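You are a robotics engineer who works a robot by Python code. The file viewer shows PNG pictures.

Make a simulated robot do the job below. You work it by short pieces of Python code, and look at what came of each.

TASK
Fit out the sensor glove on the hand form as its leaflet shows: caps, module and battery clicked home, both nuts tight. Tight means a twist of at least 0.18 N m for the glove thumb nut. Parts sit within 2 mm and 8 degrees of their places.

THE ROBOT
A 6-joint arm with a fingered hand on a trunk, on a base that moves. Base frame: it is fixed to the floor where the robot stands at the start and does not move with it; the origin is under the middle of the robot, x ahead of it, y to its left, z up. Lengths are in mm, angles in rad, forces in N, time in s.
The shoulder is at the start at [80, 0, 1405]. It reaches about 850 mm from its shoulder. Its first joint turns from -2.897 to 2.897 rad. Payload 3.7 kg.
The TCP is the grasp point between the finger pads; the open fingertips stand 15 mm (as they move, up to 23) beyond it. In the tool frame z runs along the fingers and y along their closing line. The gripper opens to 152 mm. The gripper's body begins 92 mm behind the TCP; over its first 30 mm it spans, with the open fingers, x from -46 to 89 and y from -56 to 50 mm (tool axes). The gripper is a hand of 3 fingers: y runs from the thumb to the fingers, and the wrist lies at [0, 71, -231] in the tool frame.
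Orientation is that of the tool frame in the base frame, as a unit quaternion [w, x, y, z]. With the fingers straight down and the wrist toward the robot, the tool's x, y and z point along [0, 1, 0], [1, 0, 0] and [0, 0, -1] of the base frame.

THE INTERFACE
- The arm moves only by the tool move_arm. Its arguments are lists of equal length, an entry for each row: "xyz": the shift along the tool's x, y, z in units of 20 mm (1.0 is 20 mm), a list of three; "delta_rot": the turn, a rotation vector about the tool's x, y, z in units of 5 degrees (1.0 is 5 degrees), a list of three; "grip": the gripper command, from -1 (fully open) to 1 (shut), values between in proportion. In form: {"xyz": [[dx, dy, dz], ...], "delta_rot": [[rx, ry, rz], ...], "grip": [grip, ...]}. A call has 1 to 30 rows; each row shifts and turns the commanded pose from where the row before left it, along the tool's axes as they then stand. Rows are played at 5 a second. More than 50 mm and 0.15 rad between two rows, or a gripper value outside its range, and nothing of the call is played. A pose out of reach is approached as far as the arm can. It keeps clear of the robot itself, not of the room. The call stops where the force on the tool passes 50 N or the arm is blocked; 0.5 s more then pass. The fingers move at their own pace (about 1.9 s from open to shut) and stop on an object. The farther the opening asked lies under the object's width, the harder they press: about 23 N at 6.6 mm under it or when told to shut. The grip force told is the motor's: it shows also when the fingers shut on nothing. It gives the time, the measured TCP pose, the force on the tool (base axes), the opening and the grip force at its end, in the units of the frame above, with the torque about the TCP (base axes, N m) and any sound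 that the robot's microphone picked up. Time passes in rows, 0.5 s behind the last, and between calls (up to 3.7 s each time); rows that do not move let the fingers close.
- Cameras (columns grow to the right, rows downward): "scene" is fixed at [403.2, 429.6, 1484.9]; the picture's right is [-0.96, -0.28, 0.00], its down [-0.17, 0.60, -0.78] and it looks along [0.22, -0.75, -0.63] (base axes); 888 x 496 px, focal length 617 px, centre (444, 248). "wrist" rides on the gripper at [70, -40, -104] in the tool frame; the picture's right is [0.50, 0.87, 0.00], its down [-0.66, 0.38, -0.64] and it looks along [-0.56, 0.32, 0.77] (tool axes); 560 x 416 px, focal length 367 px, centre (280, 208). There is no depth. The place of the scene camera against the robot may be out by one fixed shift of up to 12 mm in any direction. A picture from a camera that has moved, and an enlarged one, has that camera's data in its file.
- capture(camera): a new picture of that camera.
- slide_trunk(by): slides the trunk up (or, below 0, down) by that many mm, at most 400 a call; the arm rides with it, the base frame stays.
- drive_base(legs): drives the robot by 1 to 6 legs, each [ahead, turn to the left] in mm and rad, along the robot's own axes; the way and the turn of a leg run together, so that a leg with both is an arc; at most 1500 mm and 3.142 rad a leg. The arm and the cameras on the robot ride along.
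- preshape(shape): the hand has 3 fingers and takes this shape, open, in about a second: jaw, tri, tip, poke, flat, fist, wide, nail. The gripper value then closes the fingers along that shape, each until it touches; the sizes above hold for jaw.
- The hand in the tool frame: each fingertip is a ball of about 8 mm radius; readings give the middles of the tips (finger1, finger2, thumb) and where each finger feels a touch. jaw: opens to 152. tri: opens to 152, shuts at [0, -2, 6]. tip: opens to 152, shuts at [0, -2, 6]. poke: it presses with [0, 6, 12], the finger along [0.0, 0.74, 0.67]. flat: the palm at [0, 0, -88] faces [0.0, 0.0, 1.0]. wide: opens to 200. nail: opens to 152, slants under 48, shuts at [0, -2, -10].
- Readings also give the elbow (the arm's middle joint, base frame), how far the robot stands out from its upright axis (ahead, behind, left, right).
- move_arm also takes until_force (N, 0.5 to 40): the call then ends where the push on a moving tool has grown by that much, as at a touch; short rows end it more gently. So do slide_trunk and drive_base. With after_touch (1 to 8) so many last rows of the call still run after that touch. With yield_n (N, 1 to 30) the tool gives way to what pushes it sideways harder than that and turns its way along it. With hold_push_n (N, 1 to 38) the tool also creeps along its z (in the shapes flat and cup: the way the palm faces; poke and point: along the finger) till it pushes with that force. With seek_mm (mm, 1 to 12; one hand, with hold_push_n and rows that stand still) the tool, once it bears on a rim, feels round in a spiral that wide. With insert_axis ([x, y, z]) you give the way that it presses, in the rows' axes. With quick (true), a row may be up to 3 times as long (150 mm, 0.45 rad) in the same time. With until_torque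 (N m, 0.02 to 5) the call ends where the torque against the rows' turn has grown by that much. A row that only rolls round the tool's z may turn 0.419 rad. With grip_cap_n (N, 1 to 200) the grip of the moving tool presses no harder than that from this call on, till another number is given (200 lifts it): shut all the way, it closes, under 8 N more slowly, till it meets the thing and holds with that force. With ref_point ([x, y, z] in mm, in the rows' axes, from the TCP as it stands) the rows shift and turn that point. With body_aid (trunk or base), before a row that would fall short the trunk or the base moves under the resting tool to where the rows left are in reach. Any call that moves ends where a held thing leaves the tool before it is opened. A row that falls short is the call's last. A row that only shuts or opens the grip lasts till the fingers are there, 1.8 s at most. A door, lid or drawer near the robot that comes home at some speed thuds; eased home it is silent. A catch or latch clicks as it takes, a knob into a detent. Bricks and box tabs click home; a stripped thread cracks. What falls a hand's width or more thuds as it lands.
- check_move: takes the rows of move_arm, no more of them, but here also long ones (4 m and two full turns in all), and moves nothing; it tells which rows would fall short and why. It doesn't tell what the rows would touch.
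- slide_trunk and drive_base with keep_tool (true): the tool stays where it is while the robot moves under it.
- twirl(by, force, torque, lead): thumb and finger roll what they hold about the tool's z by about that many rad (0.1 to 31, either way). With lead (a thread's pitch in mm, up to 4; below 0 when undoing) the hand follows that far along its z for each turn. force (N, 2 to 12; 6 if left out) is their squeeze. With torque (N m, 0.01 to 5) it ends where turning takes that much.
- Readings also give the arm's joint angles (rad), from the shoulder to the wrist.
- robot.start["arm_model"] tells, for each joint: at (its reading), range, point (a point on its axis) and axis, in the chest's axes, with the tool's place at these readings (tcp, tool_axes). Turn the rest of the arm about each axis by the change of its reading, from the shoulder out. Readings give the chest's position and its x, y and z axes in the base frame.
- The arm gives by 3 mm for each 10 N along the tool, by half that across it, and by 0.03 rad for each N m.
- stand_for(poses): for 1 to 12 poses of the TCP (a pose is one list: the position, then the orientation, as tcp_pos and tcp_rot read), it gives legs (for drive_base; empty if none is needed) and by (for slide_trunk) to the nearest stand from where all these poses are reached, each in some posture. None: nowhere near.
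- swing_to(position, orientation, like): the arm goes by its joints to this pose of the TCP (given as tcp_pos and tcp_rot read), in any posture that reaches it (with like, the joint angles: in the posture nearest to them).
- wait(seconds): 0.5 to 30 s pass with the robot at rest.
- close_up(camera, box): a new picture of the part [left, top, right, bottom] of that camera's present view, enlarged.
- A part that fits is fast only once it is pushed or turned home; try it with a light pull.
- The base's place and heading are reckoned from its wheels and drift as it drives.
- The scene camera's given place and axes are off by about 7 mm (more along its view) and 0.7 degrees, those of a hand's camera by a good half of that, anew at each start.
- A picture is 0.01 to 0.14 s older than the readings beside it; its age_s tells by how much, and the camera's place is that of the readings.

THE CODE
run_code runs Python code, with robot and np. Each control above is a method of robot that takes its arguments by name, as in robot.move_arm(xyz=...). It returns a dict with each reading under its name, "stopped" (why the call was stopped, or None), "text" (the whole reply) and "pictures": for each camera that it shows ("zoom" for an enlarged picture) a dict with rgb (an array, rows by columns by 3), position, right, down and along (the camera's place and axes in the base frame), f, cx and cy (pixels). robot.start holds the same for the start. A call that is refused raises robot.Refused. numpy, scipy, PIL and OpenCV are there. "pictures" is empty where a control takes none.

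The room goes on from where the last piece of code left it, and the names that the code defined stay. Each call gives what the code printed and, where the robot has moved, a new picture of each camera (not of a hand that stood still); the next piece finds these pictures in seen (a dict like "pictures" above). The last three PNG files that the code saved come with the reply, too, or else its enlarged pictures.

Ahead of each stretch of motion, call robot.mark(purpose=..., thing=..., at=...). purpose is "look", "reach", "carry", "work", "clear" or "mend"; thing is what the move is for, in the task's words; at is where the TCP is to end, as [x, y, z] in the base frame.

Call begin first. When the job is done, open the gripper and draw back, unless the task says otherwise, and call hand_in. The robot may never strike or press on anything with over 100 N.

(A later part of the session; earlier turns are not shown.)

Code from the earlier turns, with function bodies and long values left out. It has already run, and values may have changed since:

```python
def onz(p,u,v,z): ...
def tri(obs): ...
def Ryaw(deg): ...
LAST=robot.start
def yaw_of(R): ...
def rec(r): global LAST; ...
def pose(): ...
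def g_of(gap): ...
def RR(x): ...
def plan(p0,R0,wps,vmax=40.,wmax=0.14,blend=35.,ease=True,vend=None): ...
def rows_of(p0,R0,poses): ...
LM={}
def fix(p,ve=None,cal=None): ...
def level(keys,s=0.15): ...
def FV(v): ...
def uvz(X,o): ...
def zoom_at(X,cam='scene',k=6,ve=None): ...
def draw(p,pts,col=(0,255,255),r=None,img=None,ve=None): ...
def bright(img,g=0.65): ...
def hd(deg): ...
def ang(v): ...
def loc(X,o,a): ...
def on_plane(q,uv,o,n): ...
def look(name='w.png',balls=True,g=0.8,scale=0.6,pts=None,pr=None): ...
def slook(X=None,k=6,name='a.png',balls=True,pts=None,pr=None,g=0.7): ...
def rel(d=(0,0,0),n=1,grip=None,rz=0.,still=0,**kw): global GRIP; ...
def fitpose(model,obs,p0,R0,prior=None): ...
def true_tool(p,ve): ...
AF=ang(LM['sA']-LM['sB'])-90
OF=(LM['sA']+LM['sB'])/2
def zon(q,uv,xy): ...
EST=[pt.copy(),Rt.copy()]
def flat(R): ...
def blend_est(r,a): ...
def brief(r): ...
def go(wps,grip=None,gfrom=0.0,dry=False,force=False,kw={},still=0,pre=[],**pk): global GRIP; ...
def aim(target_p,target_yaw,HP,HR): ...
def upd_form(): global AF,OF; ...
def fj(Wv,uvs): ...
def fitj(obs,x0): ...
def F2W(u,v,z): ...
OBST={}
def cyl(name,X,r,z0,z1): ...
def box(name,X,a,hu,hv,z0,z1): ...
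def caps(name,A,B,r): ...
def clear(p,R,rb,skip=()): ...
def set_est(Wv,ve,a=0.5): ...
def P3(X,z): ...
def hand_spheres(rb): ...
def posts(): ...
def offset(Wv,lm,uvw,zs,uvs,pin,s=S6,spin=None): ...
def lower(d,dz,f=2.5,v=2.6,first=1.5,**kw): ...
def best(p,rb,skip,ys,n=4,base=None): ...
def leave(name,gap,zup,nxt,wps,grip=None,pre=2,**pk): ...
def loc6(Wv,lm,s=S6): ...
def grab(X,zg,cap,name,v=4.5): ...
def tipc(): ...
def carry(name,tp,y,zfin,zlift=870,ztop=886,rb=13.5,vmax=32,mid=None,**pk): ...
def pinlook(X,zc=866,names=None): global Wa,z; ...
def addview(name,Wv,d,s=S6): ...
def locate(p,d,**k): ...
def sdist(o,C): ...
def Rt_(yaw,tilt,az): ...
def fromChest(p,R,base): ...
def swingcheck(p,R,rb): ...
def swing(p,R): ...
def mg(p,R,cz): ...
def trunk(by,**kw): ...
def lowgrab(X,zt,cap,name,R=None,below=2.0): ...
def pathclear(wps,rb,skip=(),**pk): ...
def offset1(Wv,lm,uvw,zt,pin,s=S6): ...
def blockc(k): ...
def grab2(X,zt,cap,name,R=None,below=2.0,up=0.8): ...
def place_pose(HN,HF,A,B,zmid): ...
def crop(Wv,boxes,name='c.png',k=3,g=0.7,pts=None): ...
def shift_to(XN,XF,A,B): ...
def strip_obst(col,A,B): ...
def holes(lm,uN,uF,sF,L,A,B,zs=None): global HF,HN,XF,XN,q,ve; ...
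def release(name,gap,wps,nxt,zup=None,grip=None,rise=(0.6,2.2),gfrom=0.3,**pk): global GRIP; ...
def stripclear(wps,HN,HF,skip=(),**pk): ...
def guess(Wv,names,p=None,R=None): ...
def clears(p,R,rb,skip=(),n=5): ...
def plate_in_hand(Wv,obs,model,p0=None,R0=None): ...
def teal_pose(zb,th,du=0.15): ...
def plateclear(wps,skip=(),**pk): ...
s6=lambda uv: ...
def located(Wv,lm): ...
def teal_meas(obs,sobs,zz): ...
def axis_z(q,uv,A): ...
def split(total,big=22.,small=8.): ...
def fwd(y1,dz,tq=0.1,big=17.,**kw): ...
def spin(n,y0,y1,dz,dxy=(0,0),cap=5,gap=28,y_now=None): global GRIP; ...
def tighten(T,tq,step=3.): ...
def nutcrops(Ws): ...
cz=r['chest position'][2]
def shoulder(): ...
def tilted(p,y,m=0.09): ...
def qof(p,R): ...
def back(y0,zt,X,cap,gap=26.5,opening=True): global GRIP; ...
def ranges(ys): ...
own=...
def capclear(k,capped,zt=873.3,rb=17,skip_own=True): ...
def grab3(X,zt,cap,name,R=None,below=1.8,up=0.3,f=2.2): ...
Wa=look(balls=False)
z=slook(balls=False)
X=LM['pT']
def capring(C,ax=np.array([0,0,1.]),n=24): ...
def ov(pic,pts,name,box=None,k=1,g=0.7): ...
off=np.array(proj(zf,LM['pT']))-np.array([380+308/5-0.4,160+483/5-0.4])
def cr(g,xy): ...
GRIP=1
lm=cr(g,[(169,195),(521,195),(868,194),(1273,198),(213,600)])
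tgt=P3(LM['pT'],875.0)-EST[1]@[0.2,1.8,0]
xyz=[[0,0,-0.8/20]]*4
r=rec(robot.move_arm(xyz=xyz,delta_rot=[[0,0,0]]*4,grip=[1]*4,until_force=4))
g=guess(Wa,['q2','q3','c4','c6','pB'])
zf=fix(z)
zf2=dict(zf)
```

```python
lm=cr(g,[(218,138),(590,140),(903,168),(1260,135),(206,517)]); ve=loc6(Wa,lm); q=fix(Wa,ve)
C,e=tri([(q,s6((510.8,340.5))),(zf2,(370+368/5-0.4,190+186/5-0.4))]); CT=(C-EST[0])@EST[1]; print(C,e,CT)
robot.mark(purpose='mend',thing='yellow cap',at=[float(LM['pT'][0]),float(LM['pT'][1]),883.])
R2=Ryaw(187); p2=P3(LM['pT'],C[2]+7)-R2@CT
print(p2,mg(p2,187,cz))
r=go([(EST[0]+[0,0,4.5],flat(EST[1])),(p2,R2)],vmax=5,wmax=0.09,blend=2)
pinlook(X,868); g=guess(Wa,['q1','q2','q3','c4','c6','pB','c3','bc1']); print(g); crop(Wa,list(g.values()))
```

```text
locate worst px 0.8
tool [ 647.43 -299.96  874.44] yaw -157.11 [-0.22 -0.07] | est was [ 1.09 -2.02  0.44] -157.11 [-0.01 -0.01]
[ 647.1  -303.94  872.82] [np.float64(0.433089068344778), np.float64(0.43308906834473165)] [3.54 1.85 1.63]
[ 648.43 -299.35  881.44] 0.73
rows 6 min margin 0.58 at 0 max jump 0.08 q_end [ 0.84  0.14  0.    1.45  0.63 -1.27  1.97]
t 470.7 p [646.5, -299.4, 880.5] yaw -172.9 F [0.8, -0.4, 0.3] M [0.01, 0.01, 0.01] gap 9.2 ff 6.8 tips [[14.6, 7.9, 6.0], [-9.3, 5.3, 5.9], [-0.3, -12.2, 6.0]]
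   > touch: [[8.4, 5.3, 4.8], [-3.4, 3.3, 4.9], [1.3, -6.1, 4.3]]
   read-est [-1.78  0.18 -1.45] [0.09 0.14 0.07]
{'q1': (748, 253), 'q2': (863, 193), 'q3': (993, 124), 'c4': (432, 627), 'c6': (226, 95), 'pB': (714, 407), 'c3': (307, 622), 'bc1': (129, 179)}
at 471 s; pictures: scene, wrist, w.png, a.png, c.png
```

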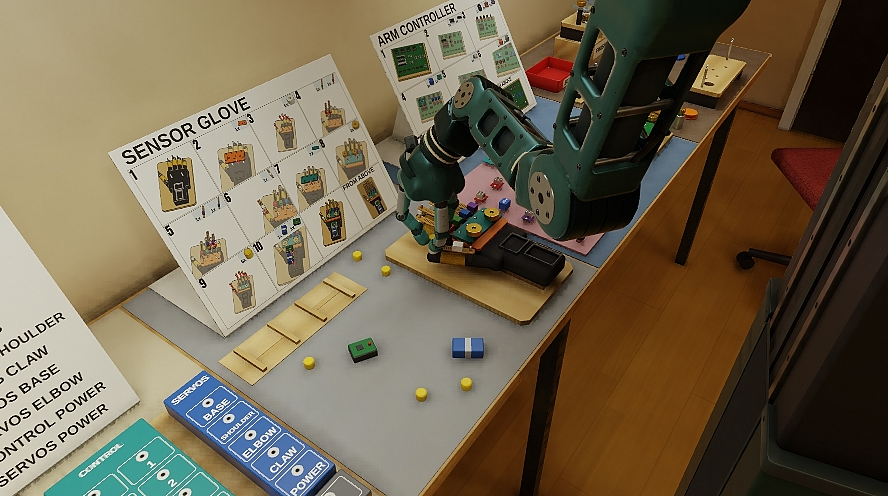

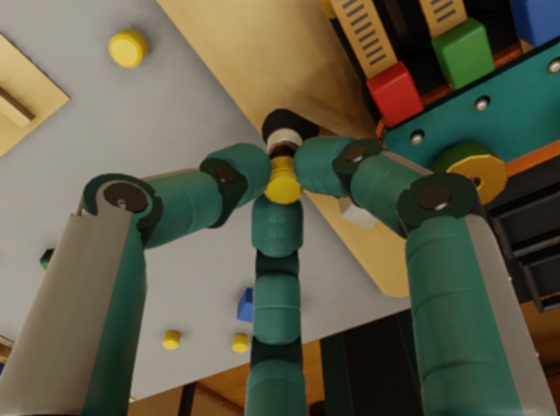

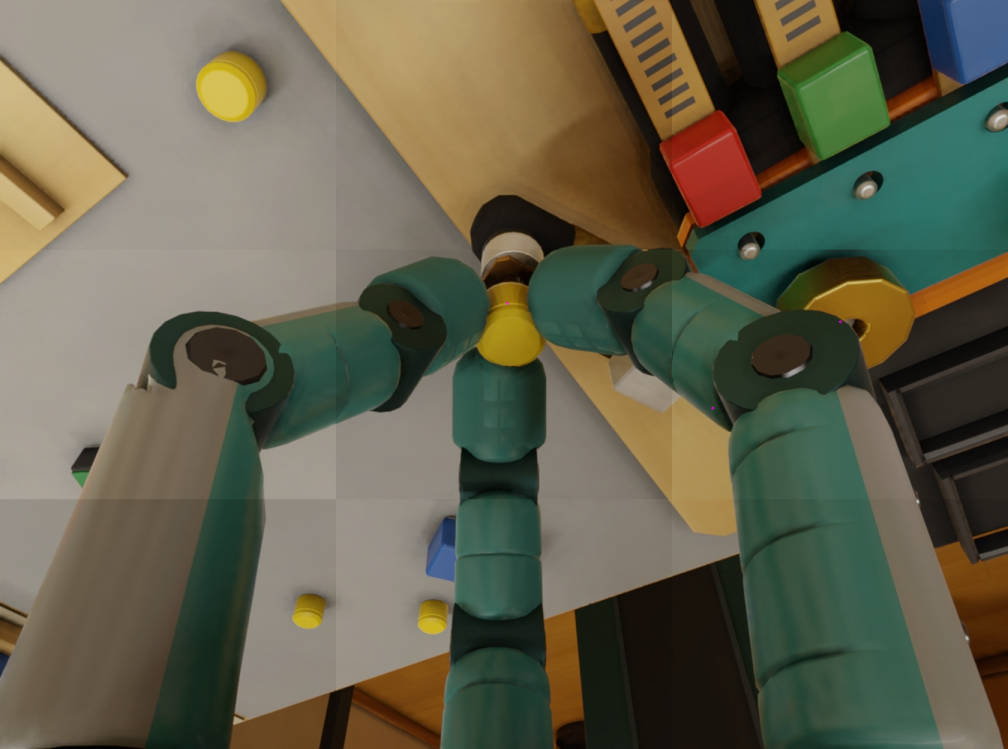

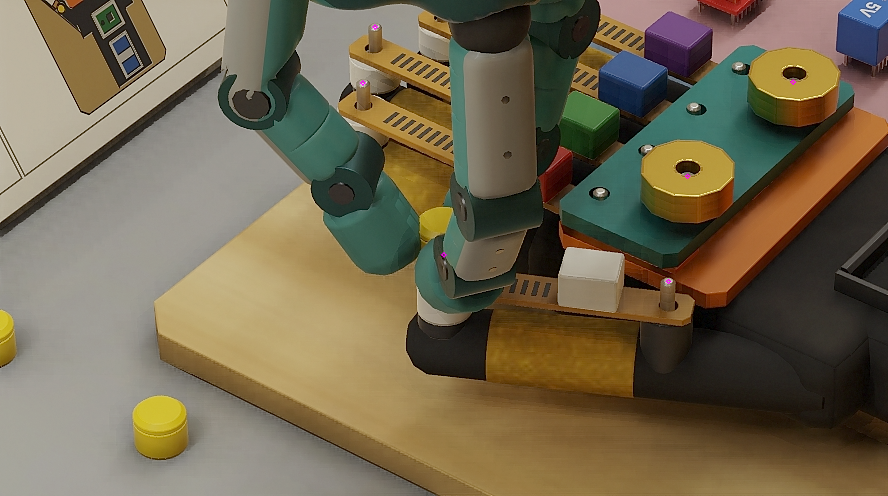

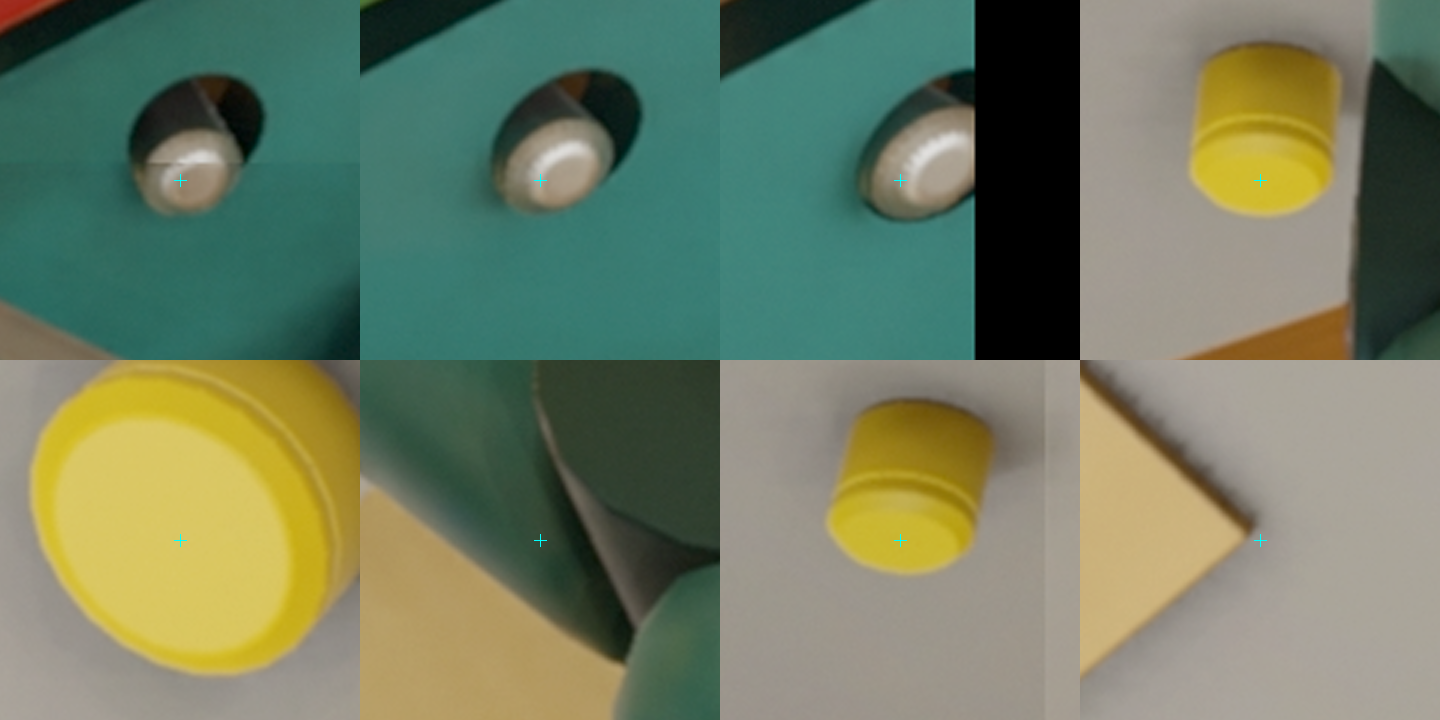

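```python
lm=cr(g,[(192,178),(560,171),(935,168),(1261,176),(172,535),(None,None),(901,535),(1248,537)]); ve=loc6(Wa,lm); q=fix(Wa,ve)
C=EST[0]+EST[1]@CT; print('cap top',C,'need',LM['pT']-C); print(onz(q,*s6((510.8,340.5)),C[2]))
crop(Wa,[(510.8,340.5),(510,280)])
```

```text
locate worst px 1.2
tool [ 647.93 -298.79  880.26] yaw -173.08 [-0.17  0.21] | est was [ 0.32 -0.54  1.03] -172.99 [-0.01  0.01]
cap top [ 646.52 -302.53  878.63] need [  0.51  -0.56 -13.  ]
[ 646.98 -302.49  878.63]
at 471 s; pictures: c.png
```

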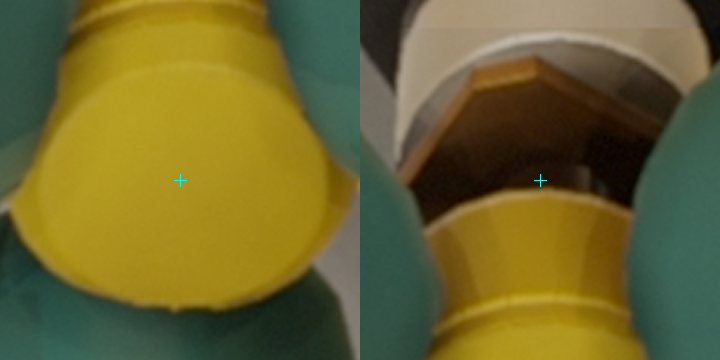

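```python
robot.mark(purpose='work',thing='yellow cap',at=[float(EST[0][0]),float(EST[0][1]),871.7])
d=np.array([0.2,-0.45,0])@EST[1]
xyz=[[d[0]/20,d[1]/20,1.5/20]]+[[0,0,2.5/20]]*2+[[0,0,1.0/20]]*9
r=rec(robot.move_arm(xyz=xyz,delta_rot=[[0,0,0]]*len(xyz),grip=[1]*len(xyz),grip_cap_n=12,until_force=14)); print(r['text'])
pinlook(X,866); g=guess(Wa,['q1','q2','c4','c6','c3','bc1'],p=EST[0]-[0,0,8.5]); print(g); crop(Wa,list(g.values())+[(510.8,340.5),(510,280)])
```

```text
t 473.6 p [647.3, -299.8, 869.5] yaw -172.8 F [0.4, 3.7, 11.0] M [-0.01, -0.04, 0.03] gap 10.3 ff 12.3 tips [[12.7, 8.0, 4.4], [-9.1, 4.9, 5.6], [0.1, -10.9, 4.9]]
   > touch: [[8.1, 5.3, 5.0], [-3.6, 2.9, 5.5], [2.3, -5.3, 4.6]]
   > heard: snap
time: 473.6
tcp_pos: [647.3, -299.8, 869.5]
tcp_rot: [0.0, 0.75, -0.661, 0.001]
force: [0.4, 3.7, 11.0]
moment: [-0.01, -0.04, 0.03]
finger_gap: 10.3
finger_force: 12.3
shape: tip
fingertips: [[12.7, 8.0, 4.4], [-9.1, 4.9, 5.6], [0.1, -10.9, 4.9]]
touch: [[8.1, 5.3, 5.0], [-3.6, 2.9, 5.5], [2.3, -5.3, 4.6]]
joint angles: [0.843, 0.152, 0.0, 1.381, 0.648, -1.234, 1.934]
elbow: [426.1, -96.7, 1143.5]
joints allow a turn about the tool's z of: [0.698, -5.236]
trunk travel left (down, up): [-837.0, 3.0]
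robot x, y, heading: [295.2, -16.8, -0.113]
stands out: [458.0, 268.0, 304.0, 324.0]
chest position: [296.7, -15.4, 1476.7]
chest axes: [[0.9934, -0.1147, 0.0008], [0.1148, 0.9934, -0.0011], [-0.0007, 0.0012, 1.0]]
heard: snap
{'q1': (763, 274), 'q2': (886, 212), 'c4': (431, 643), 'c6': (213, 105), 'c3': (303, 638), 'bc1': (113, 190)}
at 474 s; pictures: scene, wrist, w.png, a.png, c.png
```

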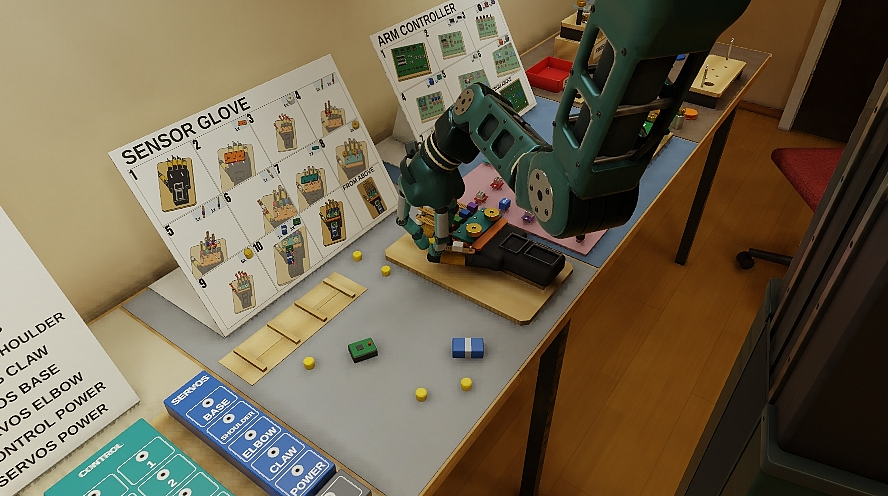

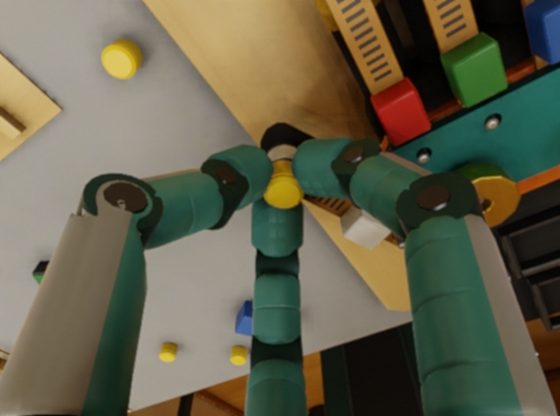

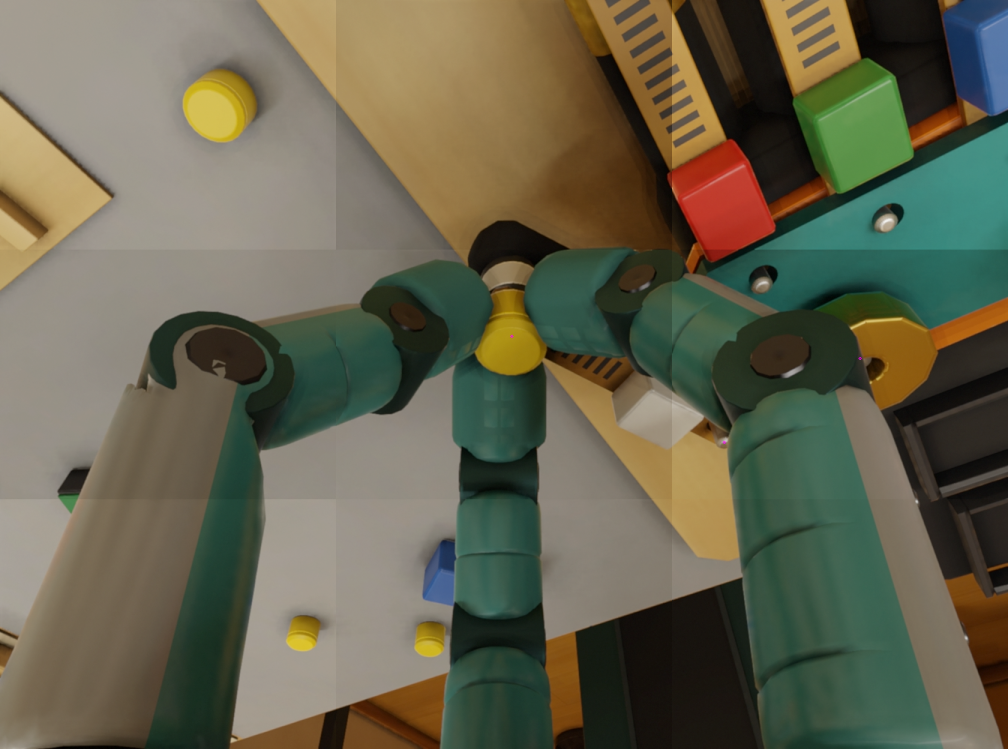

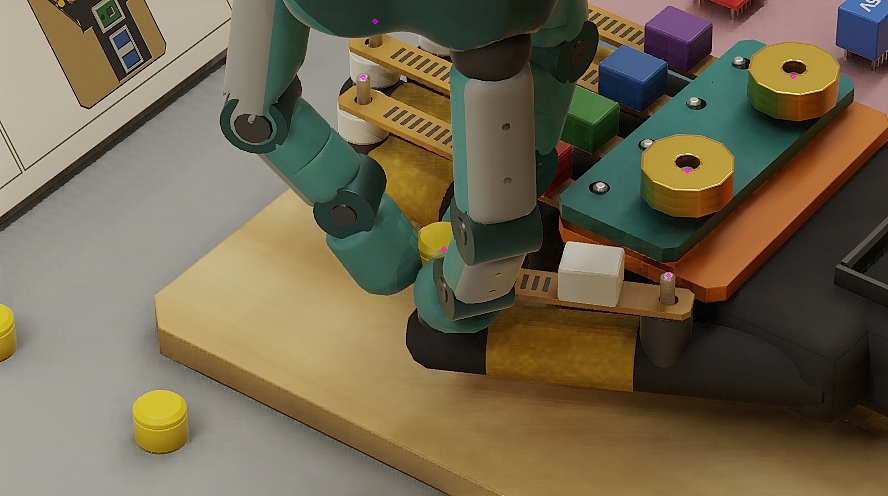

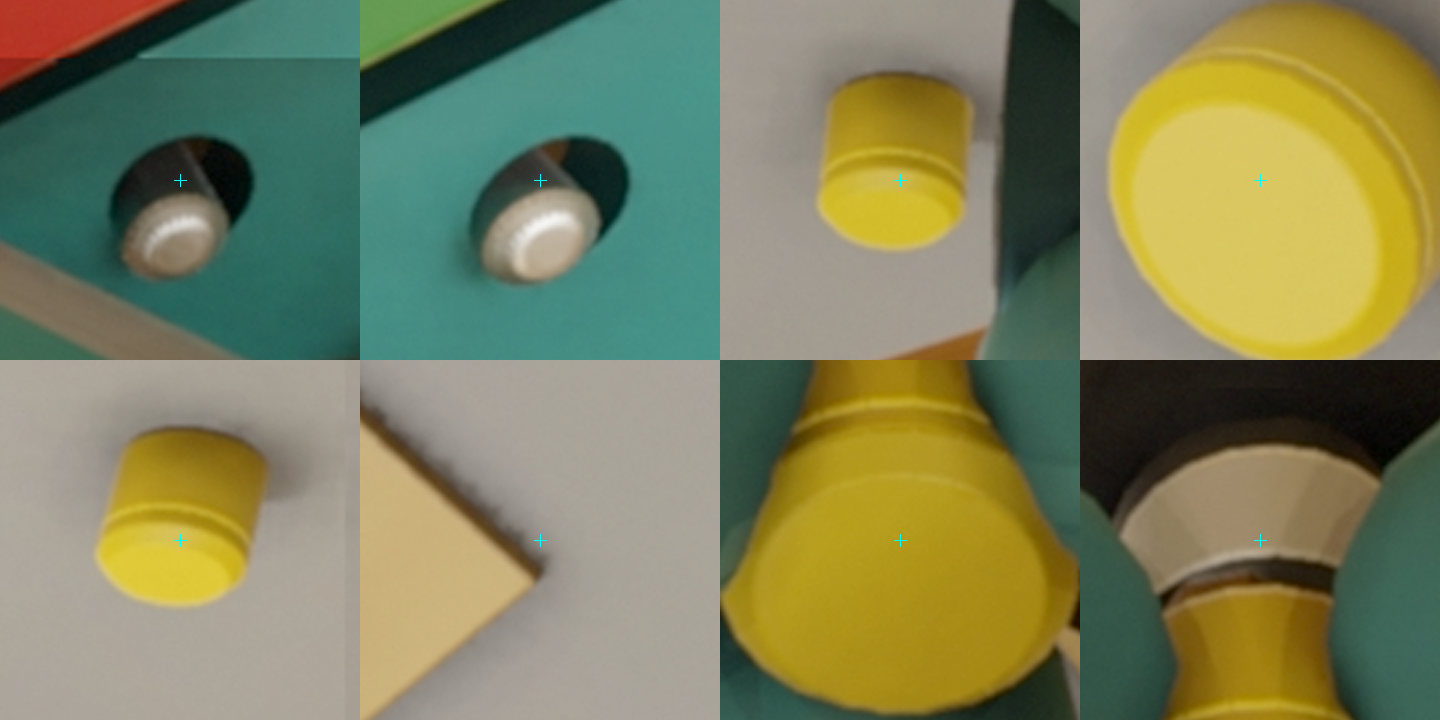

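```python
def mforce(r):
    for k in r:
        if 'mean' in k and 'force' in k: return np.array(r[k])
    return np.array(r['force'])
r=rel((0,0,-4.6),n=2,still=3); print(mforce(r))
tot=4.6
for i in range(3):
    F=mforce(r)[2]
    if F<-2.0 or 'pop' in r['text']: break
    s=min(1.2,max(0.3,(F+2.5)/3.0)); tot+=s
    r=rel((0,0,-s),n=1,still=2); print(s,mforce(r))
print(tot)
```

```text
t 475.1 p [648.2, -300.2, 870.7] yaw -172.8 F [0.2, -1.1, 4.1] M [-0.01, 0.01, -0.01] gap 9.0 ff 11.5 tips [[12.6, 7.5, 5.6], [-8.7, 5.1, 6.0], [-0.3, -11.0, 6.2]]
   > mean force: [0.02, 0.27, 3.09]
   > touch: [[9.1, 4.8, 6.6], [-4.4, 3.2, 5.1], [2.8, -6.4, 4.8]]
[0.02 0.27 3.09]
t 476.2 p [647.4, -300.3, 871.6] yaw -172.9 F [0.7, 0.1, -1.0] M [-0.02, 0.04, -0.01] gap 9.0 ff 8.5 tips [[12.6, 7.5, 5.6], [-8.7, 5.1, 6.0], [-0.3, -11.0, 6.2]]
   > mean force: [0.1, -0.6, -0.93]
   > touch: [[9.4, 4.8, 5.6], [-4.2, 3.1, 5.5], [2.4, -6.0, 4.6]]
1.2 [ 0.1  -0.6  -0.93]
t 477.3 p [647.4, -300.3, 871.7] yaw -172.9 F [1.1, 0.4, -2.0] M [-0.03, 0.04, -0.03] gap 8.7 ff 8.4 tips [[12.6, 7.5, 5.6], [-8.7, 5.1, 6.0], [-0.3, -11.0, 6.2]]
   > mean force: [-0.41, -0.19, -0.93]
   > touch: [[9.8, 5.7, 3.7], [-3.5, 1.9, 5.1], [1.8, -6.1, 5.5]]
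0.5233333333333333 [-0.41 -0.19 -0.93]
t 478.4 p [646.9, -299.9, 871.5] yaw -172.8 F [2.6, -0.3, -2.7] M [-0.03, 0.0, 0.06] gap 9.8 ff 11.9 tips [[12.6, 7.5, 5.6], [-8.8, 5.2, 5.1], [0.8, -10.8, 4.3]]
   > mean force: [1.7, -1.01, -2.4]
   > touch: [[8.7, 4.7, 4.5], [-4.3, 2.6, 4.7], [2.1, -6.0, 4.3]]
0.5233333333333333 [ 1.7  -1.01 -2.4 ]
6.846666666666667
at 478 s; pictures: scene, wrist
```

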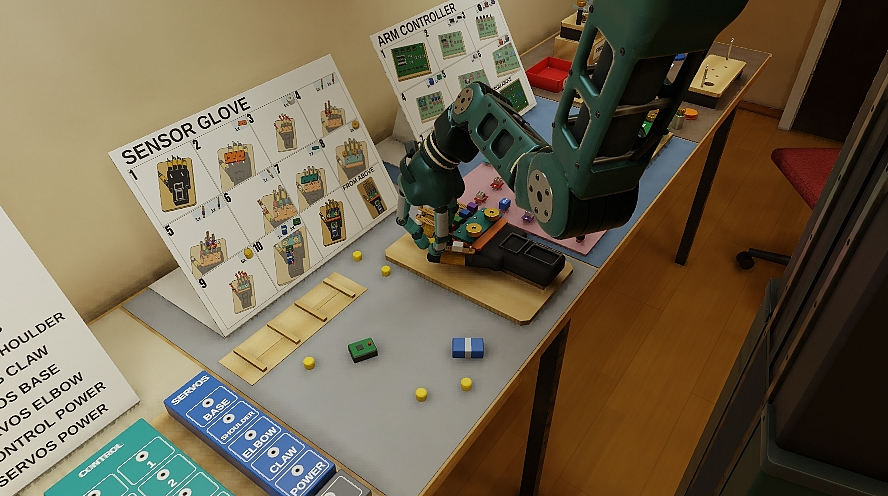

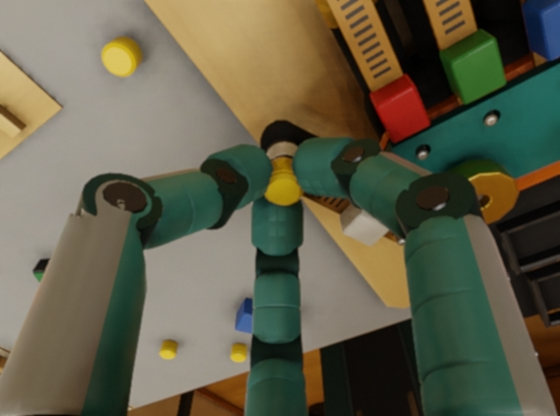

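```python
for k,qn in zip(['pI','pM','pR','pL'],['q1','q2','q3','q4']): print(k,np.round(loc(LM[k],OF,AF),1),round(ang(LM[qn]-LM[k])%360,1))
def capscan(k,capped,zs=872.,zo=874.):
    for c_ in capped: cyl('cap'+c_,LM[c_],7.6,857.7,870.)
    out=[]
    for yy in range(130,250,5):
        a=clear(P3(LM[k],zs),Ryaw(yy),13.6,(k,'post'+k)+own[k][1:])
        b=clear(P3(LM[k],zs),Ryaw(yy),17.5,(k,'post'+k)+own[k][1:])
        c_=clear(P3(LM[k],877),Ryaw(yy),17.5,(k,'post'+k)+own[k][1:])
        out.append('%d: %s %s %s mg %.2f'%(yy,a,b,c_,mg(P3(LM[k],zs),yy,cz)))
    for c_ in capped: OBST.pop('cap'+c_)
    print(k,capped); print('\n'.join(out))
print('pT check',clear(P3(LM['pT'],869.5),Ryaw(187),12.4,('pT','postpT','spT')),clear(P3(LM['pT'],872.6),Ryaw(203),11.5,('pT','postpT','spT')))
capscan('pR',[]); capscan('pM',[])
```

```text
pI [104.   35.9 865.5] 160.0
pM [117.8  11.9 865.6] 160.1
pR [110.9 -12.  865.7] 160.0
pL [ 90.  -36.1 865.6] 159.7
pT check (-0.8, 'strip_white') (-0.1, 'strip_white')
pR []
130: (-3.8, 'pM') (-5.1, 'pM') (-2.5, 'pM') mg -0.07
135: (-2.3, 'pM') (-3.1, 'pM') (-1.0, 'pM') mg 0.08
140: (-1.3, 'strip_green') (-3.4, 'pL') (-0.7, 'pL') mg 0.23
145: (-1.6, 'pL') (-4.4, 'pL') (-1.4, 'pL') mg 0.37
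150: (-1.8, 'pL') (-4.8, 'pL') (-1.6, 'pL') mg 0.51
155: (-1.5, 'pL') (-4.3, 'pL') (-1.3, 'pL') mg 0.64
160: (-1.3, 'strip_green') (-3.2, 'pL') (-0.6, 'pL') mg 0.76
165: (-1.1, 'strip_green') (-1.6, 'pL') (0.6, 'pL') mg 0.82
170: (-0.9, 'strip_green') (-1.3, 'strip_green') (2.1, 'pL') mg 0.78
175: (-0.4, 'strip_green') (-1.2, 'strip_green') (3.7, 'strip_green') mg 0.73
180: (-0.2, 'strip_blue') (-0.9, 'strip_green') (4.0, 'strip_green') mg 0.68
185: (-0.7, 'strip_blue') (-0.3, 'strip_green') (4.3, 'strip_green') mg 0.62
190: (-1.0, 'strip_blue') (-0.4, 'strip_blue') (4.3, 'strip_blue') mg 0.54
195: (-1.3, 'strip_blue') (-0.9, 'strip_blue') (3.9, 'strip_blue') mg 0.43
200: (-1.3, 'strip_blue') (-1.2, 'strip_blue') (3.7, 'strip_blue') mg -1.00
205: (-1.3, 'strip_blue') (-1.3, 'strip_blue') (2.4, 'pM') mg -1.00
210: (-1.3, 'strip_blue') (-1.3, 'strip_blue') (0.6, 'pM') mg -1.00
215: (-2.2, 'pM') (-3.0, 'pM') (-1.0, 'pM') mg -1.00
220: (-3.8, 'pM') (-5.0, 'pM') (-2.5, 'pM') mg -1.00
225: (-5.1, 'pM') (-7.0, 'pM') (-3.6, 'pM') mg -1.00
230: (-6.0, 'pM') (-8.7, 'pM') (-4.2, 'pM') mg -1.00
235: (-6.4, 'pM') (-9.3, 'pM') (-4.3, 'pM') mg -1.00
240: (-6.1, 'pM') (-8.7, 'pM') (-4.2, 'pM') mg -1.00
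245: (-5.2, 'pM') (-7.0, 'pM') (-3.6, 'pM') mg -1.00
pM []
130: (-1.1, 'strip_green') (-0.5, 'strip_green') (3.5, 'pI') mg -0.12
135: (-0.8, 'strip_green') (-0.1, 'strip_blue') (1.7, 'pI') mg -0.01
140: (-0.6, 'pI') (-1.7, 'pI') (0.0, 'pI') mg 0.14
145: (-2.0, 'pI') (-3.7, 'pI') (-1.5, 'pI') mg 0.29
150: (-3.2, 'pI') (-5.4, 'pI') (-2.7, 'pI') mg 0.43
155: (-4.0, 'pI') (-6.7, 'pI') (-3.4, 'pI') mg 0.56
160: (-4.5, 'pR') (-7.2, 'pI') (-3.7, 'pI') mg 0.68
165: (-5.8, 'pR') (-7.5, 'pR') (-3.8, 'pR') mg 0.80
170: (-6.7, 'pR') (-9.2, 'pR') (-4.3, 'pR') mg 0.86
175: (-6.9, 'pR') (-9.3, 'pR') (-4.3, 'pR') mg 0.82
180: (-6.6, 'pR') (-9.1, 'pR') (-4.3, 'pR') mg 0.78
185: (-5.7, 'pR') (-7.3, 'pR') (-3.7, 'pR') mg 0.73
190: (-4.3, 'pR') (-5.3, 'pR') (-2.6, 'pR') mg 0.67
195: (-2.7, 'pR') (-3.3, 'pR') (-1.2, 'pR') mg 0.60
200: (-1.3, 'strip_green') (-1.3, 'pR') (0.4, 'pR') mg 0.51
205: (-1.3, 'strip_green') (-1.3, 'strip_green') (2.0, 'pR') mg 0.37
210: (-1.3, 'strip_green') (-1.3, 'strip_green') (3.6, 'pR') mg -1.00
215: (-1.3, 'strip_green') (-1.3, 'strip_green') (3.7, 'strip_green') mg -1.00
220: (-1.3, 'strip_green') (-1.3, 'strip_green') (3.7, 'strip_green') mg -1.00
225: (-1.3, 'strip_green') (-1.3, 'strip_green') (3.7, 'strip_green') mg -1.00
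230: (-1.3, 'strip_green') (-1.3, 'strip_green') (3.7, 'strip_green') mg -1.00
235: (-1.3, 'strip_green') (-1.3, 'strip_green') (3.7, 'strip_green') mg -1.00
240: (-1.3, 'strip_green') (-1.3, 'strip_green') (3.7, 'strip_green') mg -1.00
245: (-1.3, 'strip_green') (-1.0, 'strip_green') (3.9, 'strip_green') mg -1.00
at 478 s; pictures: none, as the robot has not moved
```

```python
capscan('pL',['pR']); capscan('pI',['pR','pL']); capscan('pM',['pR','pL','pI'])
```

```text
pL ['pR']
130: (-1.3, 'strip_blue') (-1.3, 'strip_blue') (3.2, 'cappR') mg 0.04
135: (-1.3, 'strip_blue') (-1.3, 'strip_blue') (3.7, 'strip_blue') mg 0.19
140: (-1.3, 'strip_blue') (-1.3, 'strip_blue') (3.7, 'strip_blue') mg 0.33
145: (-1.3, 'strip_blue') (-1.3, 'strip_blue') (3.7, 'strip_blue') mg 0.47
150: (-1.3, 'strip_blue') (-1.3, 'strip_blue') (3.7, 'strip_blue') mg 0.60
155: (-1.3, 'strip_blue') (-1.3, 'strip_blue') (3.7, 'strip_blue') mg 0.72
160: (-1.2, 'strip_blue') (-1.3, 'strip_blue') (3.7, 'strip_blue') mg 0.84
165: (-1.0, 'strip_blue') (-1.3, 'strip_blue') (3.7, 'strip_blue') mg 0.82
170: (-0.7, 'strip_blue') (-1.3, 'strip_blue') (2.9, 'cappR') mg 0.78
175: (-0.3, 'strip_blue') (-1.2, 'strip_blue') (0.9, 'cappR') mg 0.73
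180: (-1.2, 'cappR') (-1.9, 'cappR') (-1.1, 'cappR') mg 0.68
185: (-3.2, 'cappR') (-4.2, 'cappR') (-3.0, 'cappR') mg 0.61
190: (-4.9, 'cappR') (-6.4, 'cappR') (-4.7, 'cappR') mg 0.53
195: (-6.4, 'cappR') (-8.5, 'cappR') (-6.3, 'cappR') mg 0.41
200: (-7.5, 'cappR') (-9.5, 'cappR') (-7.5, 'cappR') mg -1.00
205: (-8.3, 'cappR') (-10.4, 'cappR') (-8.1, 'cappR') mg -1.00
210: (-8.5, 'cappR') (-10.8, 'cappR') (-8.3, 'cappR') mg -1.00
215: (-8.2, 'cappR') (-10.4, 'cappR') (-8.1, 'cappR') mg -1.00
220: (-7.4, 'cappR') (-9.5, 'cappR') (-7.4, 'cappR') mg -1.00
225: (-6.2, 'cappR') (-8.3, 'cappR') (-6.1, 'cappR') mg -1.00
230: (-4.8, 'cappR') (-6.2, 'cappR') (-4.6, 'cappR') mg -1.00
235: (-3.0, 'cappR') (-3.9, 'cappR') (-2.8, 'cappR') mg -1.00
240: (-1.3, 'strip_blue') (-1.6, 'cappR') (-0.9, 'cappR') mg -1.00
245: (-1.3, 'strip_blue') (-1.3, 'strip_blue') (1.1, 'cappR') mg -1.00
pI ['pR', 'pL']
130: (-1.1, 'strip_red') (-0.5, 'strip_red') (2.5, 'pM') mg -0.07
135: (-0.8, 'strip_red') (-0.1, 'strip_green') (4.4, 'pM') mg -0.06
140: (-0.3, 'strip_red') (-0.8, 'strip_green') (4.0, 'strip_green') mg 0.08
145: (-0.3, 'strip_green') (-1.2, 'strip_green') (3.8, 'strip_green') mg 0.22
150: (-0.8, 'strip_green') (-1.3, 'strip_green') (3.7, 'strip_green') mg 0.36
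155: (-1.1, 'strip_green') (-1.3, 'strip_green') (3.7, 'strip_green') mg 0.49
160: (-1.2, 'strip_green') (-1.3, 'strip_green') (3.7, 'strip_green') mg 0.61
165: (-1.3, 'strip_green') (-1.3, 'strip_green') (3.7, 'strip_green') mg 0.72
170: (-1.3, 'strip_green') (-1.3, 'strip_green') (3.7, 'strip_green') mg 0.83
175: (-1.3, 'strip_green') (-1.3, 'strip_green') (3.7, 'strip_green') mg 0.94
180: (-1.3, 'strip_green') (-1.3, 'strip_green') (3.7, 'strip_green') mg 0.94
185: (-1.3, 'strip_green') (-1.3, 'strip_green') (3.7, 'strip_green') mg 0.89
190: (-1.3, 'strip_green') (-1.3, 'strip_green') (3.7, 'pM') mg 0.85
195: (-1.3, 'strip_green') (-1.3, 'strip_green') (1.8, 'pM') mg 0.80
200: (-1.3, 'strip_red') (-1.6, 'pM') (0.1, 'pM') mg 0.76
205: (-2.2, 'pM') (-3.6, 'pM') (-1.5, 'pM') mg 0.72
210: (-3.6, 'pM') (-5.5, 'pM') (-2.7, 'pM') mg 0.69
215: (-4.6, 'pM') (-7.0, 'pM') (-3.6, 'pM') mg 0.61
220: (-5.0, 'pM') (-7.9, 'pM') (-4.0, 'pM') mg 0.53
225: (-4.9, 'pM') (-7.7, 'pM') (-3.9, 'pM') mg 0.40
230: (-4.2, 'pM') (-6.5, 'pM') (-3.3, 'pM') mg -1.00
235: (-3.1, 'pM') (-4.8, 'pM') (-2.3, 'pM') mg -1.00
240: (-1.7, 'pM') (-2.8, 'pM') (-0.9, 'pM') mg -1.00
245: (-1.3, 'strip_red') (-1.0, 'strip_red') (0.8, 'pM') mg -1.00
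pM ['pR', 'pL', 'pI']
130: (-3.5, 'cappI') (-3.4, 'cappI') (-3.2, 'cappI') mg -0.12
135: (-5.5, 'cappI') (-5.6, 'cappI') (-5.2, 'cappI') mg -0.01
140: (-7.4, 'cappI') (-7.8, 'cappI') (-7.1, 'cappI') mg 0.14
145: (-9.1, 'cappI') (-10.0, 'cappI') (-8.4, 'cappI') mg 0.29
150: (-9.8, 'cappI') (-11.5, 'cappI') (-8.5, 'cappI') mg 0.43
155: (-10.8, 'cappI') (-12.7, 'cappI') (-8.5, 'cappI') mg 0.56
160: (-11.2, 'cappI') (-13.4, 'cappI') (-8.5, 'cappR') mg 0.68
165: (-11.5, 'cappR') (-13.2, 'cappR') (-8.5, 'cappR') mg 0.80
170: (-12.0, 'cappR') (-13.5, 'cappR') (-8.5, 'cappR') mg 0.86
175: (-12.3, 'cappR') (-13.5, 'cappR') (-8.5, 'cappR') mg 0.82
180: (-11.9, 'cappR') (-13.5, 'cappR') (-8.5, 'cappR') mg 0.78
185: (-11.5, 'cappR') (-13.1, 'cappR') (-8.5, 'cappR') mg 0.73
190: (-10.6, 'cappR') (-11.1, 'cappR') (-8.5, 'cappR') mg 0.67
195: (-9.0, 'cappR') (-9.0, 'cappR') (-8.2, 'cappR') mg 0.60
200: (-7.1, 'cappR') (-7.0, 'cappR') (-6.6, 'cappR') mg 0.51
205: (-5.2, 'cappR') (-5.1, 'cappR') (-4.9, 'cappR') mg 0.37
210: (-3.3, 'cappR') (-3.3, 'cappR') (-3.1, 'cappR') mg -1.00
215: (-1.5, 'cappR') (-1.5, 'cappR') (-1.4, 'cappR') mg -1.00
220: (-1.3, 'strip_green') (-1.3, 'strip_green') (0.3, 'cappR') mg -1.00
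225: (-1.3, 'strip_green') (-1.3, 'strip_green') (2.0, 'cappR') mg -1.00
230: (-1.3, 'strip_green') (-1.3, 'strip_green') (3.7, 'strip_green') mg -1.00
235: (-1.3, 'strip_green') (-1.3, 'strip_green') (2.4, 'cappI') mg -1.00
240: (-1.3, 'strip_green') (-1.3, 'strip_green') (0.6, 'cappI') mg -1.00
245: (-1.5, 'cappI') (-1.4, 'cappI') (-1.3, 'cappI') mg -1.00
at 478 s; pictures: none, as the robot has not moved
```

```python
EST[0]=np.array([648.1,-299.25,871.6])
cyl('cappT',LM['pT'],7.6,857.7,870.); LM['tT']=P3(LM['pT'],870.)
X=LM['c3']; y_=186
wps=[(P3(EST[0]+[-0.6,-1.5,0],893),187),(P3([628,-230,0],893),187),(P3(X,846),y_),(P3(X,828),y_)]
print(pathclear(wps,20,skip=('c3','cappT','pT','postpT','spT','strip_white')), mg(P3(X,815),y_,cz))
robot.mark(purpose='reach',thing='yellow cap',at=[float(X[0]),float(X[1]),815.5])
r=go(wps,pre=[g_of(23)],vmax=38)
Wa=look(balls=False); z=slook(balls=False,X=P3(X,815)); g=guess(Wa,['c3','c4','c2','bc1','bc4','bd1','m0','m1','m2','m3','md3','tT','pB','c6']); print(g)
```

```text
(9.9, 'block_red', 1) 0.44
rows 10 min margin 0.40 at 8 max jump 0.17 q_end [ 0.15 -0.41  0.    1.76  0.35 -0.72  2.59]
t 481.6 p [595.4, -93.2, 858.4] yaw -173.4 F [0.6, 0.1, -0.3] M [-0.03, 0.03, 0.0] gap 23.4 ff 0.1 tips [[17.0, 10.3, 5.9], [-16.4, 10.9, 6.7], [-0.4, -20.2, 5.8]]
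   > out of reach, approached as far as the arm can: row 9 (row 9: the arm would meet the robot's body; short by 22.0 mm and 0.0 rad)
   read-est [  7.47 -36.56  29.55] [-0.09  0.1   0.62]
{'c3': (473, 326), 'c4': (720, 339), 'c2': (-417, -246), 'bc1': (-35, -4389), 'bc4': (-1764, -834), 'bd1': (1460, -11), 'm0': (273, 1499), 'm1': (573, 1577), 'm2': (1059, 1698), 'm3': (1991, 1944), 'md3': (-9, -304), 'tT': (-1781, 4208), 'pB': (-28384, 27036), 'c6': (7495, -85850)}
at 482 s; pictures: scene, wrist, w.png, a.png
```

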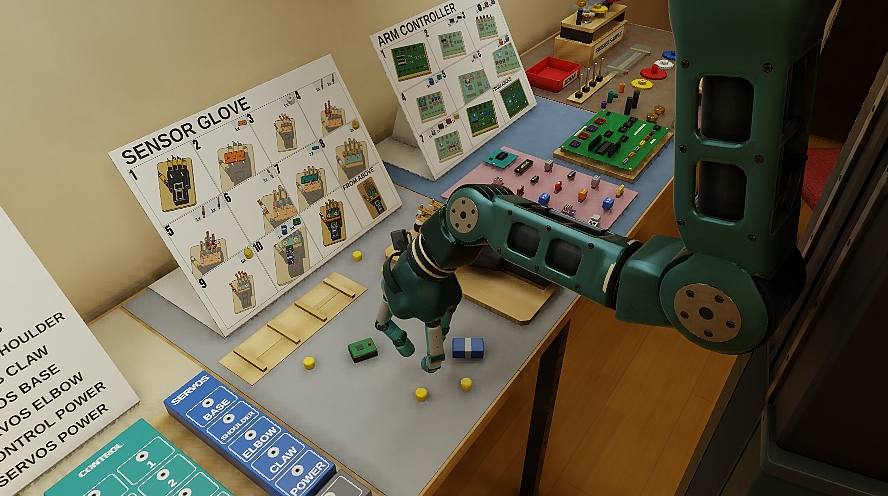

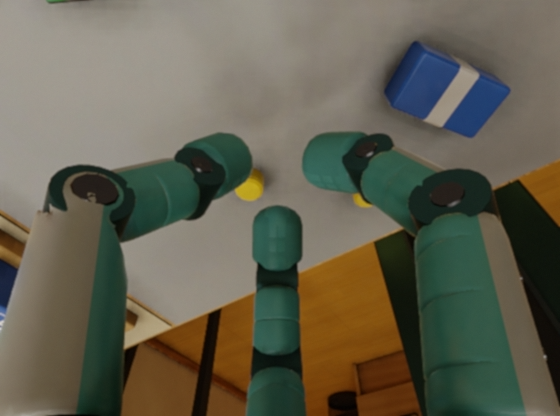

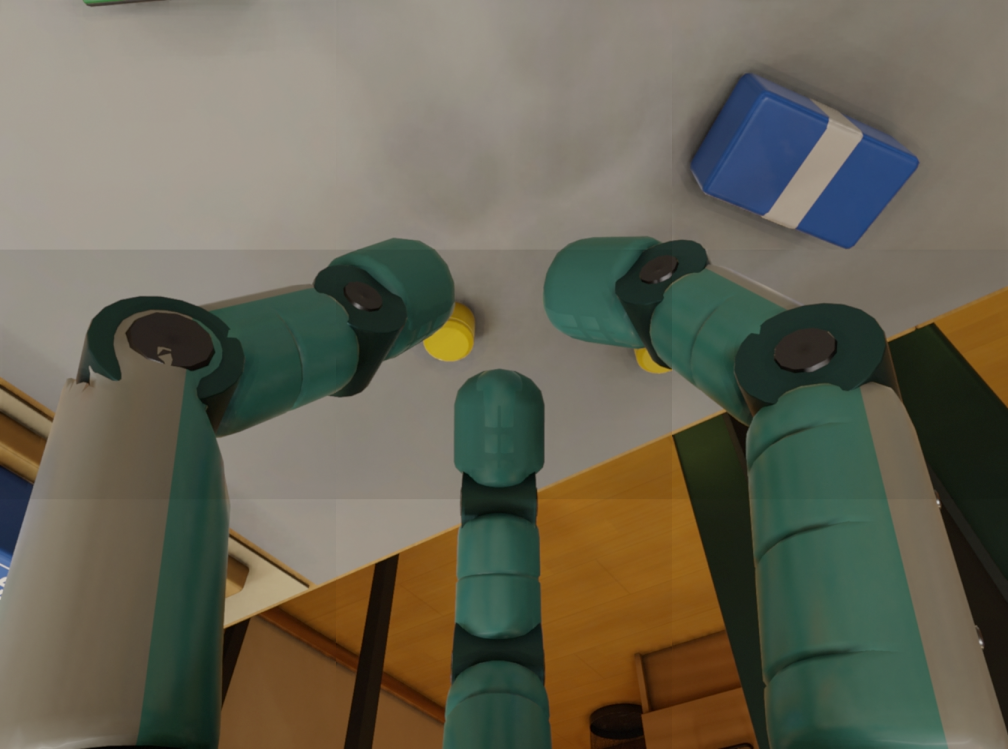

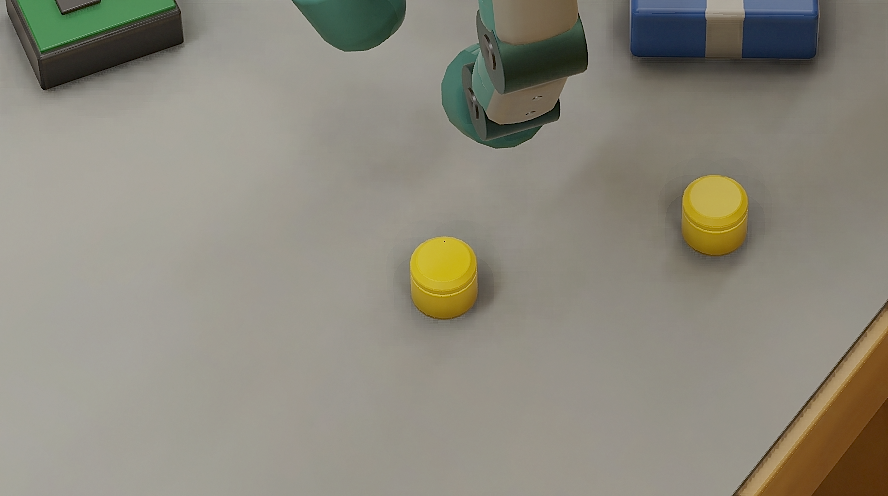

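```python
p1,R1=pose(); EST[0]=(p1+np.array(LAST['tcp_pos']))/2; EST[1]=flat(R1); print(EST[0],yaw_of(EST[1]),LAST['elbow'],LAST['joint angles'])
def chk(wps,start=None,**pk):
    p0,R0=EST if start is None else start
    poses=plan(p0,R0,wps,**{'vmax':45,'wmax':0.145,'ease':False,**pk}); xyz,rot=rows_of(EST[0],EST[1],poses)
    return robot.check_move(xyz=xyz[:30],delta_rot=rot[:30],grip=[GRIP]*len(xyz[:30]))['text']
for k in ['c3','c4']:
    for yy in (195,205,215,225,240,255,270):
        print(k,yy,mg(P3(LM[k],815),yy,cz),chk([(P3(LM[k],830),yy),(P3(LM[k],813),yy)])[:230].replace('\n',' | '))
```

```text
[595.52 -93.22 857.55] -173.39894215580156 [294.7, 13.9, 1145.1] [0.344, -0.379, 0.0, 1.862, 0.45, -0.922, 2.396]
c3 195 0.73 would fall short: row 1 (row 1: the arm would meet the robot's body; short by 31.0 mm and 0.105 rad; another posture of the arm reaches the last pose; with body_aid the robot looks for a place from which the rows are in reach) | fin
c3 205 0.79 would fall short: row 1 (row 1: the arm would meet the robot's body; short by 17.0 mm and 0.122 rad; another posture of the arm reaches the last pose; with body_aid the robot looks for a place from which the rows are in reach) | fin
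c3 215 0.82 every row is in reach | fingertips at the last pose, as now bent (base frame): [[590.0, -76.0, 807.0], [570.0, -48.0, 806.0], [605.0, -45.0, 806.0]]
c3 225 0.82 every row is in reach | fingertips at the last pose, as now bent (base frame): [[593.0, -76.0, 806.0], [569.0, -51.0, 806.0], [603.0, -42.0, 806.0]]
c3 240 0.63 every row is in reach | fingertips at the last pose, as now bent (base frame): [[598.0, -74.0, 806.0], [569.0, -57.0, 806.0], [599.0, -39.0, 806.0]]
c3 255 0.46 every row is in reach | fingertips at the last pose, as now bent (base frame): [[602.0, -71.0, 806.0], [569.0, -62.0, 806.0], [594.0, -37.0, 806.0]]
c3 270 0.32 every row is in reach | fingertips at the last pose, as now bent (base frame): [[605.0, -67.0, 806.0], [571.0, -66.0, 806.0], [589.0, -37.0, 806.0]]
c4 195 0.69 would fall short: row 1, 2 (row 1: the arm would meet the robot's body; short by 41.0 mm and 0.087 rad; no clear posture reaches the last pose from here; it does with the base 100.0 mm ahead and 0.0 to the left; it does with the t
c4 205 0.72 would fall short: row 1, 2, 3 (row 1: the arm would meet the robot's body; short by 26.0 mm and 0.122 rad; no clear posture reaches the last pose from here; it does with the base 100.0 mm ahead and 0.0 to the left; it does with th
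c4 215 0.73 would fall short: row 1, 2, 3, 4 (row 1: the arm would meet the robot's body; short by 18.0 mm and 0.14 rad; another posture of the arm reaches the last pose; with body_aid the robot looks for a place from which the rows are in re
c4 225 0.6 would fall short: row 1, 2, 3, 4 (row 1: the arm would meet the robot's body; short by 14.0 mm and 0.14 rad; another posture of the arm reaches the last pose; with body_aid the robot looks for a place from which the rows are in re
c4 240 0.44 would fall short: row 1, 2, 3, 4, 5, 6 (row 1: the arm would meet the robot's body; short by 9.0 mm and 0.122 rad; another posture of the arm reaches the last pose; with body_aid the robot looks for a place from which the rows are
c4 255 0.3 every row is in reach | fingertips at the last pose, as now bent (base frame): [[548.0, -105.0, 806.0], [516.0, -96.0, 806.0], [540.0, -72.0, 806.0]]
c4 270 0.19 every row is in reach | fingertips at the last pose, as now bent (base frame): [[551.0, -101.0, 806.0], [517.0, -101.0, 806.0], [534.0, -71.0, 806.0]]
at 482 s; pictures: scene, wrist
```

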